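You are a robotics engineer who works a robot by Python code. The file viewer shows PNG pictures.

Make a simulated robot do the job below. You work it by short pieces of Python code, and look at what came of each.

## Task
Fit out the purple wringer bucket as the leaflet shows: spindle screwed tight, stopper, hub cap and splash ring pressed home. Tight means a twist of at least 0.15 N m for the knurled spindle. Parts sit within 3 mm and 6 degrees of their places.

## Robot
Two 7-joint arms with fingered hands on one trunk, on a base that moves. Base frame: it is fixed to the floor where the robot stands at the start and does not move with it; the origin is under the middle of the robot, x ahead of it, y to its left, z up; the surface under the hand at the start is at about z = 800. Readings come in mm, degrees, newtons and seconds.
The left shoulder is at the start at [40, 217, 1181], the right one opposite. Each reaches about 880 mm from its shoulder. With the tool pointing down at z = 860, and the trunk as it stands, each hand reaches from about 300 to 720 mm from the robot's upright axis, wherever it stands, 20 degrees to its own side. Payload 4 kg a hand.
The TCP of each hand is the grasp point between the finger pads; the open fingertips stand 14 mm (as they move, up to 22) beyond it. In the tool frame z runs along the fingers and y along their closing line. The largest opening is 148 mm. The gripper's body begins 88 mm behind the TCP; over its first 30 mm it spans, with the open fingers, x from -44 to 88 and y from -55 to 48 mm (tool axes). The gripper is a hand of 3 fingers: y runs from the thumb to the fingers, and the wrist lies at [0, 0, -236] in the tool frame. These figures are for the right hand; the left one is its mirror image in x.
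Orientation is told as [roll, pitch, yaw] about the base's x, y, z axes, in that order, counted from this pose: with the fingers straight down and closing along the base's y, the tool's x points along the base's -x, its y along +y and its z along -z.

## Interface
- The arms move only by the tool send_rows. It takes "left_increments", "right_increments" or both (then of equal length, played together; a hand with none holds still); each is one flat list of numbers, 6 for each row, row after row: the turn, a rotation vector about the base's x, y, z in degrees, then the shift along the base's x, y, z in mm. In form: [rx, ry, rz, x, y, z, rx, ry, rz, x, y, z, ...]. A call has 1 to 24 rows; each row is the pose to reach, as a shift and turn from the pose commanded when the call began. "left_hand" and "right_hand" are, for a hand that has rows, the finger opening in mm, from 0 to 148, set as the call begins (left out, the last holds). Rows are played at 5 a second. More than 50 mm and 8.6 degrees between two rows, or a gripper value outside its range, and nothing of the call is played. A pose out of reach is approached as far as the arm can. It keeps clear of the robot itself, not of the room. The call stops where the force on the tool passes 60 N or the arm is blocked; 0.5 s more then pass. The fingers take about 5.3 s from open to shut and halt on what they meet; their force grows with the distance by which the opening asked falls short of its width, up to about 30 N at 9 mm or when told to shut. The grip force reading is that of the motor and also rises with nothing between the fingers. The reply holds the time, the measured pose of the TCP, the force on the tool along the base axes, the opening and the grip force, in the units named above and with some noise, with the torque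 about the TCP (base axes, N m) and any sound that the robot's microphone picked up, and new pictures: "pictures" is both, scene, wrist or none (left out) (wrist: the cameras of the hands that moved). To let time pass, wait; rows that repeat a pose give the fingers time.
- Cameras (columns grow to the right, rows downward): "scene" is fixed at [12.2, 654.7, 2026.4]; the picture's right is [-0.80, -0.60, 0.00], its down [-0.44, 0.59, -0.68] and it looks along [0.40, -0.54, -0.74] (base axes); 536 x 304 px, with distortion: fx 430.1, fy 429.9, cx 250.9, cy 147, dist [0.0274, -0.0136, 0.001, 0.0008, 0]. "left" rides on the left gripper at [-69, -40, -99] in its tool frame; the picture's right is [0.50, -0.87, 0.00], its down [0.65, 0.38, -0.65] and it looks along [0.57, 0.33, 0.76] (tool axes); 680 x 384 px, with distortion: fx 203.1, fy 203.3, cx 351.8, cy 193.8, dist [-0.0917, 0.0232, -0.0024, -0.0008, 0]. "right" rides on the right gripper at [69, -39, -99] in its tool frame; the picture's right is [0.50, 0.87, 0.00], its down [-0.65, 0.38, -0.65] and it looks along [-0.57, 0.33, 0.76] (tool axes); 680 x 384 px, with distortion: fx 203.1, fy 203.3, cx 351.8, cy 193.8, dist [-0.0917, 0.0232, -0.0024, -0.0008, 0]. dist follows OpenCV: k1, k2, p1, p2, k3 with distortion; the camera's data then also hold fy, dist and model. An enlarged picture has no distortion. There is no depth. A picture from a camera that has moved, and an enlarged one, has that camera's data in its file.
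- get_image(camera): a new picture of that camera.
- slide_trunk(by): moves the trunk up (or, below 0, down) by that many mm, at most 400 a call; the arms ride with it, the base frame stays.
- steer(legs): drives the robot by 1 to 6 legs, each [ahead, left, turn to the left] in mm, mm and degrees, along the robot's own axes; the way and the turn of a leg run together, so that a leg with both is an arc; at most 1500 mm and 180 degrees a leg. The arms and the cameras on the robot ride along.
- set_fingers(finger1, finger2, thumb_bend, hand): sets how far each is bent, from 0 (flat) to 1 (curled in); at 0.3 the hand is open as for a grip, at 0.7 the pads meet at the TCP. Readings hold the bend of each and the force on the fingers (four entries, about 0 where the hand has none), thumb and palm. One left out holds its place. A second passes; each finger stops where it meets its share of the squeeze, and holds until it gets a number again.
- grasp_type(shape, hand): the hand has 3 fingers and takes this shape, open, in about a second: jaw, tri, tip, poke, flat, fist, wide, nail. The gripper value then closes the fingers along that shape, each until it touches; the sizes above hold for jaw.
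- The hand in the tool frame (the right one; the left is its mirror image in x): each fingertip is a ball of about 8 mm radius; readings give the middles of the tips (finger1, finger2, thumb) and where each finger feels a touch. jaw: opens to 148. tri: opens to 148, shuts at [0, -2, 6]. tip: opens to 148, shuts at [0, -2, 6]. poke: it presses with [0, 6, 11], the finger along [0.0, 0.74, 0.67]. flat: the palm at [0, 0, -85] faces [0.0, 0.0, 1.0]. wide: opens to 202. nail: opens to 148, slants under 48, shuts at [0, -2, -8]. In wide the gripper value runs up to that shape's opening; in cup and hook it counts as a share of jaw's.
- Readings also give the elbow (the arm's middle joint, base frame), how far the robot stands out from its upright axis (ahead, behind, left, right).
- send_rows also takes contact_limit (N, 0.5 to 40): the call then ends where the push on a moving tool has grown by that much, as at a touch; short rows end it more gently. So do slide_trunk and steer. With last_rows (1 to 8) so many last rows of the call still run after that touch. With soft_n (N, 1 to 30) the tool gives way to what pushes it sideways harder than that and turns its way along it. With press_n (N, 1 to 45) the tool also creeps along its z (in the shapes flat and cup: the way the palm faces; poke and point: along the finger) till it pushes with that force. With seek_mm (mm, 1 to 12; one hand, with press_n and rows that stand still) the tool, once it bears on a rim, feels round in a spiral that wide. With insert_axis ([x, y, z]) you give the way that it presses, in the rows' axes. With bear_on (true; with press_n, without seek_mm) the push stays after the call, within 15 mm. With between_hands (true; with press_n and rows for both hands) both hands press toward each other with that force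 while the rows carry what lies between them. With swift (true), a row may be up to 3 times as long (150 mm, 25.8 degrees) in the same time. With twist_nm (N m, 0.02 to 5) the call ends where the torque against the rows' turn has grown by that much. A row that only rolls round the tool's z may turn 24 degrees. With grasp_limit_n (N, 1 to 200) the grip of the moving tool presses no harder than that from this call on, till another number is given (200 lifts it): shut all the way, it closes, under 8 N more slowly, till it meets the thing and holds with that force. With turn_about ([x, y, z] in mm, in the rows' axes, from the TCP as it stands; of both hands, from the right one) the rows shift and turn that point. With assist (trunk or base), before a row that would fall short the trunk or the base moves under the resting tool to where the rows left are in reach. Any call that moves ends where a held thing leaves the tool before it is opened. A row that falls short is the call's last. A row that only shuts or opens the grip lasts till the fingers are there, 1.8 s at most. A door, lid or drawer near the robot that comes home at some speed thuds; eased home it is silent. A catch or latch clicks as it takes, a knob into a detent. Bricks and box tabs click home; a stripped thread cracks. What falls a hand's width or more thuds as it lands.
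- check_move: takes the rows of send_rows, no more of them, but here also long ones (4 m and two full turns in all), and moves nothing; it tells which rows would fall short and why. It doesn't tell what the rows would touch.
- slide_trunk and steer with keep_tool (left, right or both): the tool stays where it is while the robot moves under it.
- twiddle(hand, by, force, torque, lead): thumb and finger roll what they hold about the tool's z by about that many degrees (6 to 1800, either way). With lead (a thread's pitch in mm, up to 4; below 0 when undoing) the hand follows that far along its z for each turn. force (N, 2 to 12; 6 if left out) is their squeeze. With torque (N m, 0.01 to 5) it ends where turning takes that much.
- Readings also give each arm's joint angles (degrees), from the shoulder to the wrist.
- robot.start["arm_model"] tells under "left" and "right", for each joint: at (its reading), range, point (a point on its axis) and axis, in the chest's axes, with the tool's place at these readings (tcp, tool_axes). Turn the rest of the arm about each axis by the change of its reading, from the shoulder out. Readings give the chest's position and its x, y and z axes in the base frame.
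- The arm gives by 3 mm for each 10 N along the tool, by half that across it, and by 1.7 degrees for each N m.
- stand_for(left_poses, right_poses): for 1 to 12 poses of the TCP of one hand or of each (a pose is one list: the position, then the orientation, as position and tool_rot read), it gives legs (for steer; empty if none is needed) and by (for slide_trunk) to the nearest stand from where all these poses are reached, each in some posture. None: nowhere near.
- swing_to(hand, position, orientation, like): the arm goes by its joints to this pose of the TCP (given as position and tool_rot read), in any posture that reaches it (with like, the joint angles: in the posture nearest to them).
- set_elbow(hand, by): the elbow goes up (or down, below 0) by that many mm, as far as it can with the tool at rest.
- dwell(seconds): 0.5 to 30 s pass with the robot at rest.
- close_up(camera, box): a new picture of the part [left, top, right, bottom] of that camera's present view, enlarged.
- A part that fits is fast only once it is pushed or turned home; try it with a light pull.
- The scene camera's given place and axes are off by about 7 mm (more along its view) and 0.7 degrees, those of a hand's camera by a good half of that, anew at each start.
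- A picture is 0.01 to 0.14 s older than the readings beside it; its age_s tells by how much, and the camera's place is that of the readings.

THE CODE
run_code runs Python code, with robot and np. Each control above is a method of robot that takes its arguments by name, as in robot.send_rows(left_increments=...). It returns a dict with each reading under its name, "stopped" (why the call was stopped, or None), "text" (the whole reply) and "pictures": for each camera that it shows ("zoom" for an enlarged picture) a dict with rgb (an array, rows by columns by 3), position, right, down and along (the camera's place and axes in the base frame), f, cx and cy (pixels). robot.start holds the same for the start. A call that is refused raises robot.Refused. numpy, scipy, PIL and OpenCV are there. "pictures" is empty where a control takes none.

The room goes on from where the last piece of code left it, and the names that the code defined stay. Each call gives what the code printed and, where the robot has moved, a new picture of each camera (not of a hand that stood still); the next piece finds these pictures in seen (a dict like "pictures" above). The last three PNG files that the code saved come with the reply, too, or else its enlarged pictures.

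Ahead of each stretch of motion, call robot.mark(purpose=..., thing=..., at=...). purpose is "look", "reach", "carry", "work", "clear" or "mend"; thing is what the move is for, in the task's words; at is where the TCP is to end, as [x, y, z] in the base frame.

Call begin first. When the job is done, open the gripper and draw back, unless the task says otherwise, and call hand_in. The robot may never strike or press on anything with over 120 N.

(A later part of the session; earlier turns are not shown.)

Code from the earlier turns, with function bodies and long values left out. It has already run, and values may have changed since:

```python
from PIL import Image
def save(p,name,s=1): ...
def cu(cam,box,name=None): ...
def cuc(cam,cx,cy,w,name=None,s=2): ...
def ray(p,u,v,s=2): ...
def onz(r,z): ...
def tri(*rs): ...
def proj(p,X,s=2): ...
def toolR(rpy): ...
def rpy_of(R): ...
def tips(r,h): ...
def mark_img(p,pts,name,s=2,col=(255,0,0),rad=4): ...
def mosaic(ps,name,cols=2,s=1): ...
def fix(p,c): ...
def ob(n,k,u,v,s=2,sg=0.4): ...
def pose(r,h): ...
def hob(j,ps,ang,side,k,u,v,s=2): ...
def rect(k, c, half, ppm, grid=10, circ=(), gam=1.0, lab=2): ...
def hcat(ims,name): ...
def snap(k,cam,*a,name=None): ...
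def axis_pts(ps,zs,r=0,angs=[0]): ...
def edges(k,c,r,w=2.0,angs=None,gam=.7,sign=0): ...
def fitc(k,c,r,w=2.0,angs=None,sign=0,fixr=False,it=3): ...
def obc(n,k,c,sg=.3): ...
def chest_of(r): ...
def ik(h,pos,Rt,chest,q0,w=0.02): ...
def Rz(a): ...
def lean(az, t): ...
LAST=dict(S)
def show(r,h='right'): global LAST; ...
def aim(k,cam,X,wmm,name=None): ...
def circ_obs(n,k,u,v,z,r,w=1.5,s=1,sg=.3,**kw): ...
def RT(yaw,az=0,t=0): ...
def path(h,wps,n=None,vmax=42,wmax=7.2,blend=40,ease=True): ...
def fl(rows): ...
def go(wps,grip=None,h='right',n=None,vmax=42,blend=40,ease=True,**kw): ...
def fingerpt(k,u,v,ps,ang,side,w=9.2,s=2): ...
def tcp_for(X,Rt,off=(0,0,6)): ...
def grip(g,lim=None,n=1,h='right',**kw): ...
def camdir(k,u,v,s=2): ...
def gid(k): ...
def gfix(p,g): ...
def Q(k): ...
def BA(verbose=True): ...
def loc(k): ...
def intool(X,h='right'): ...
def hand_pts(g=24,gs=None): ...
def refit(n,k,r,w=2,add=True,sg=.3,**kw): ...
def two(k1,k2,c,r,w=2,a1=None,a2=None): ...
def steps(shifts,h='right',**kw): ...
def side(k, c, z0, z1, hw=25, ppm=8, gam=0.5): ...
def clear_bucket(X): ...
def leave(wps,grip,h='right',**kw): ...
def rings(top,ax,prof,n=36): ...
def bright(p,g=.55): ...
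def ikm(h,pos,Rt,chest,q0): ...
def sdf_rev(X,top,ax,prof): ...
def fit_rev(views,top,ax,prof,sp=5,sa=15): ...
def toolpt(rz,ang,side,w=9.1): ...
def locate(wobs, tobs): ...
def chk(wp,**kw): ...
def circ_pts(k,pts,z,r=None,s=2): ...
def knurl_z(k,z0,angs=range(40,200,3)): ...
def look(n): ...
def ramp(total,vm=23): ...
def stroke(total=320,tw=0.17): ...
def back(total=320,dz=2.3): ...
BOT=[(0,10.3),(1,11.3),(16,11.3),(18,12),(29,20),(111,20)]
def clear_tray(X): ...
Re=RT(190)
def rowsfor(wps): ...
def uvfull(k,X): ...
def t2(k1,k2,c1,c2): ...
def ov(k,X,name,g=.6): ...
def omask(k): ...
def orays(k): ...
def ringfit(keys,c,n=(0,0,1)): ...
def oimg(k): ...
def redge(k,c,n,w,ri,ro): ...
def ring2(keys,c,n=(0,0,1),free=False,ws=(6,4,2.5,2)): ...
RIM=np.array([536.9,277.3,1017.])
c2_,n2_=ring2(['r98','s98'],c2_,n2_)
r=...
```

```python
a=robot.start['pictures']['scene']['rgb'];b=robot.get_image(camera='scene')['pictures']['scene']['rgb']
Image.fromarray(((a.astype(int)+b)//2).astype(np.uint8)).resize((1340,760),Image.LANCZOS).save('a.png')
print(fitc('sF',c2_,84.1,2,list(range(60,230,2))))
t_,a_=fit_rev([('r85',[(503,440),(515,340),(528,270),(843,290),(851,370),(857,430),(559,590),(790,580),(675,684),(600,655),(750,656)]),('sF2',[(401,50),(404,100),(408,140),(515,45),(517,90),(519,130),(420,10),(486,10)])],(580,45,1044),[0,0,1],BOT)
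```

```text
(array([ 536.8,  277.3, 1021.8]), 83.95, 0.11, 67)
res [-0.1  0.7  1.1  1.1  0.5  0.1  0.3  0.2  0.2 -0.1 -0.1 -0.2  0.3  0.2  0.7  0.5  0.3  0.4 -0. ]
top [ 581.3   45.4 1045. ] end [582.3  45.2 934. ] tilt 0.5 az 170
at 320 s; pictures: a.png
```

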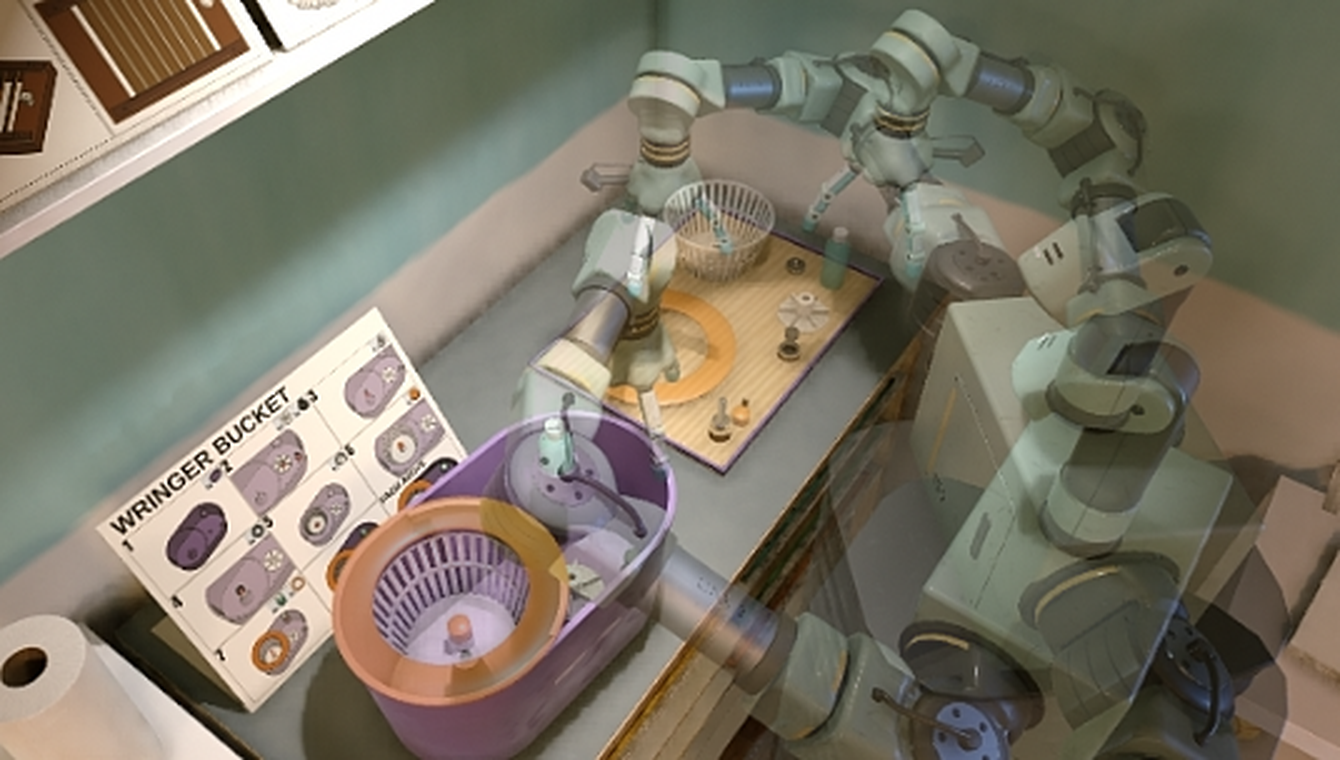

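Request:
hand_in()

```text
Handed in.
```

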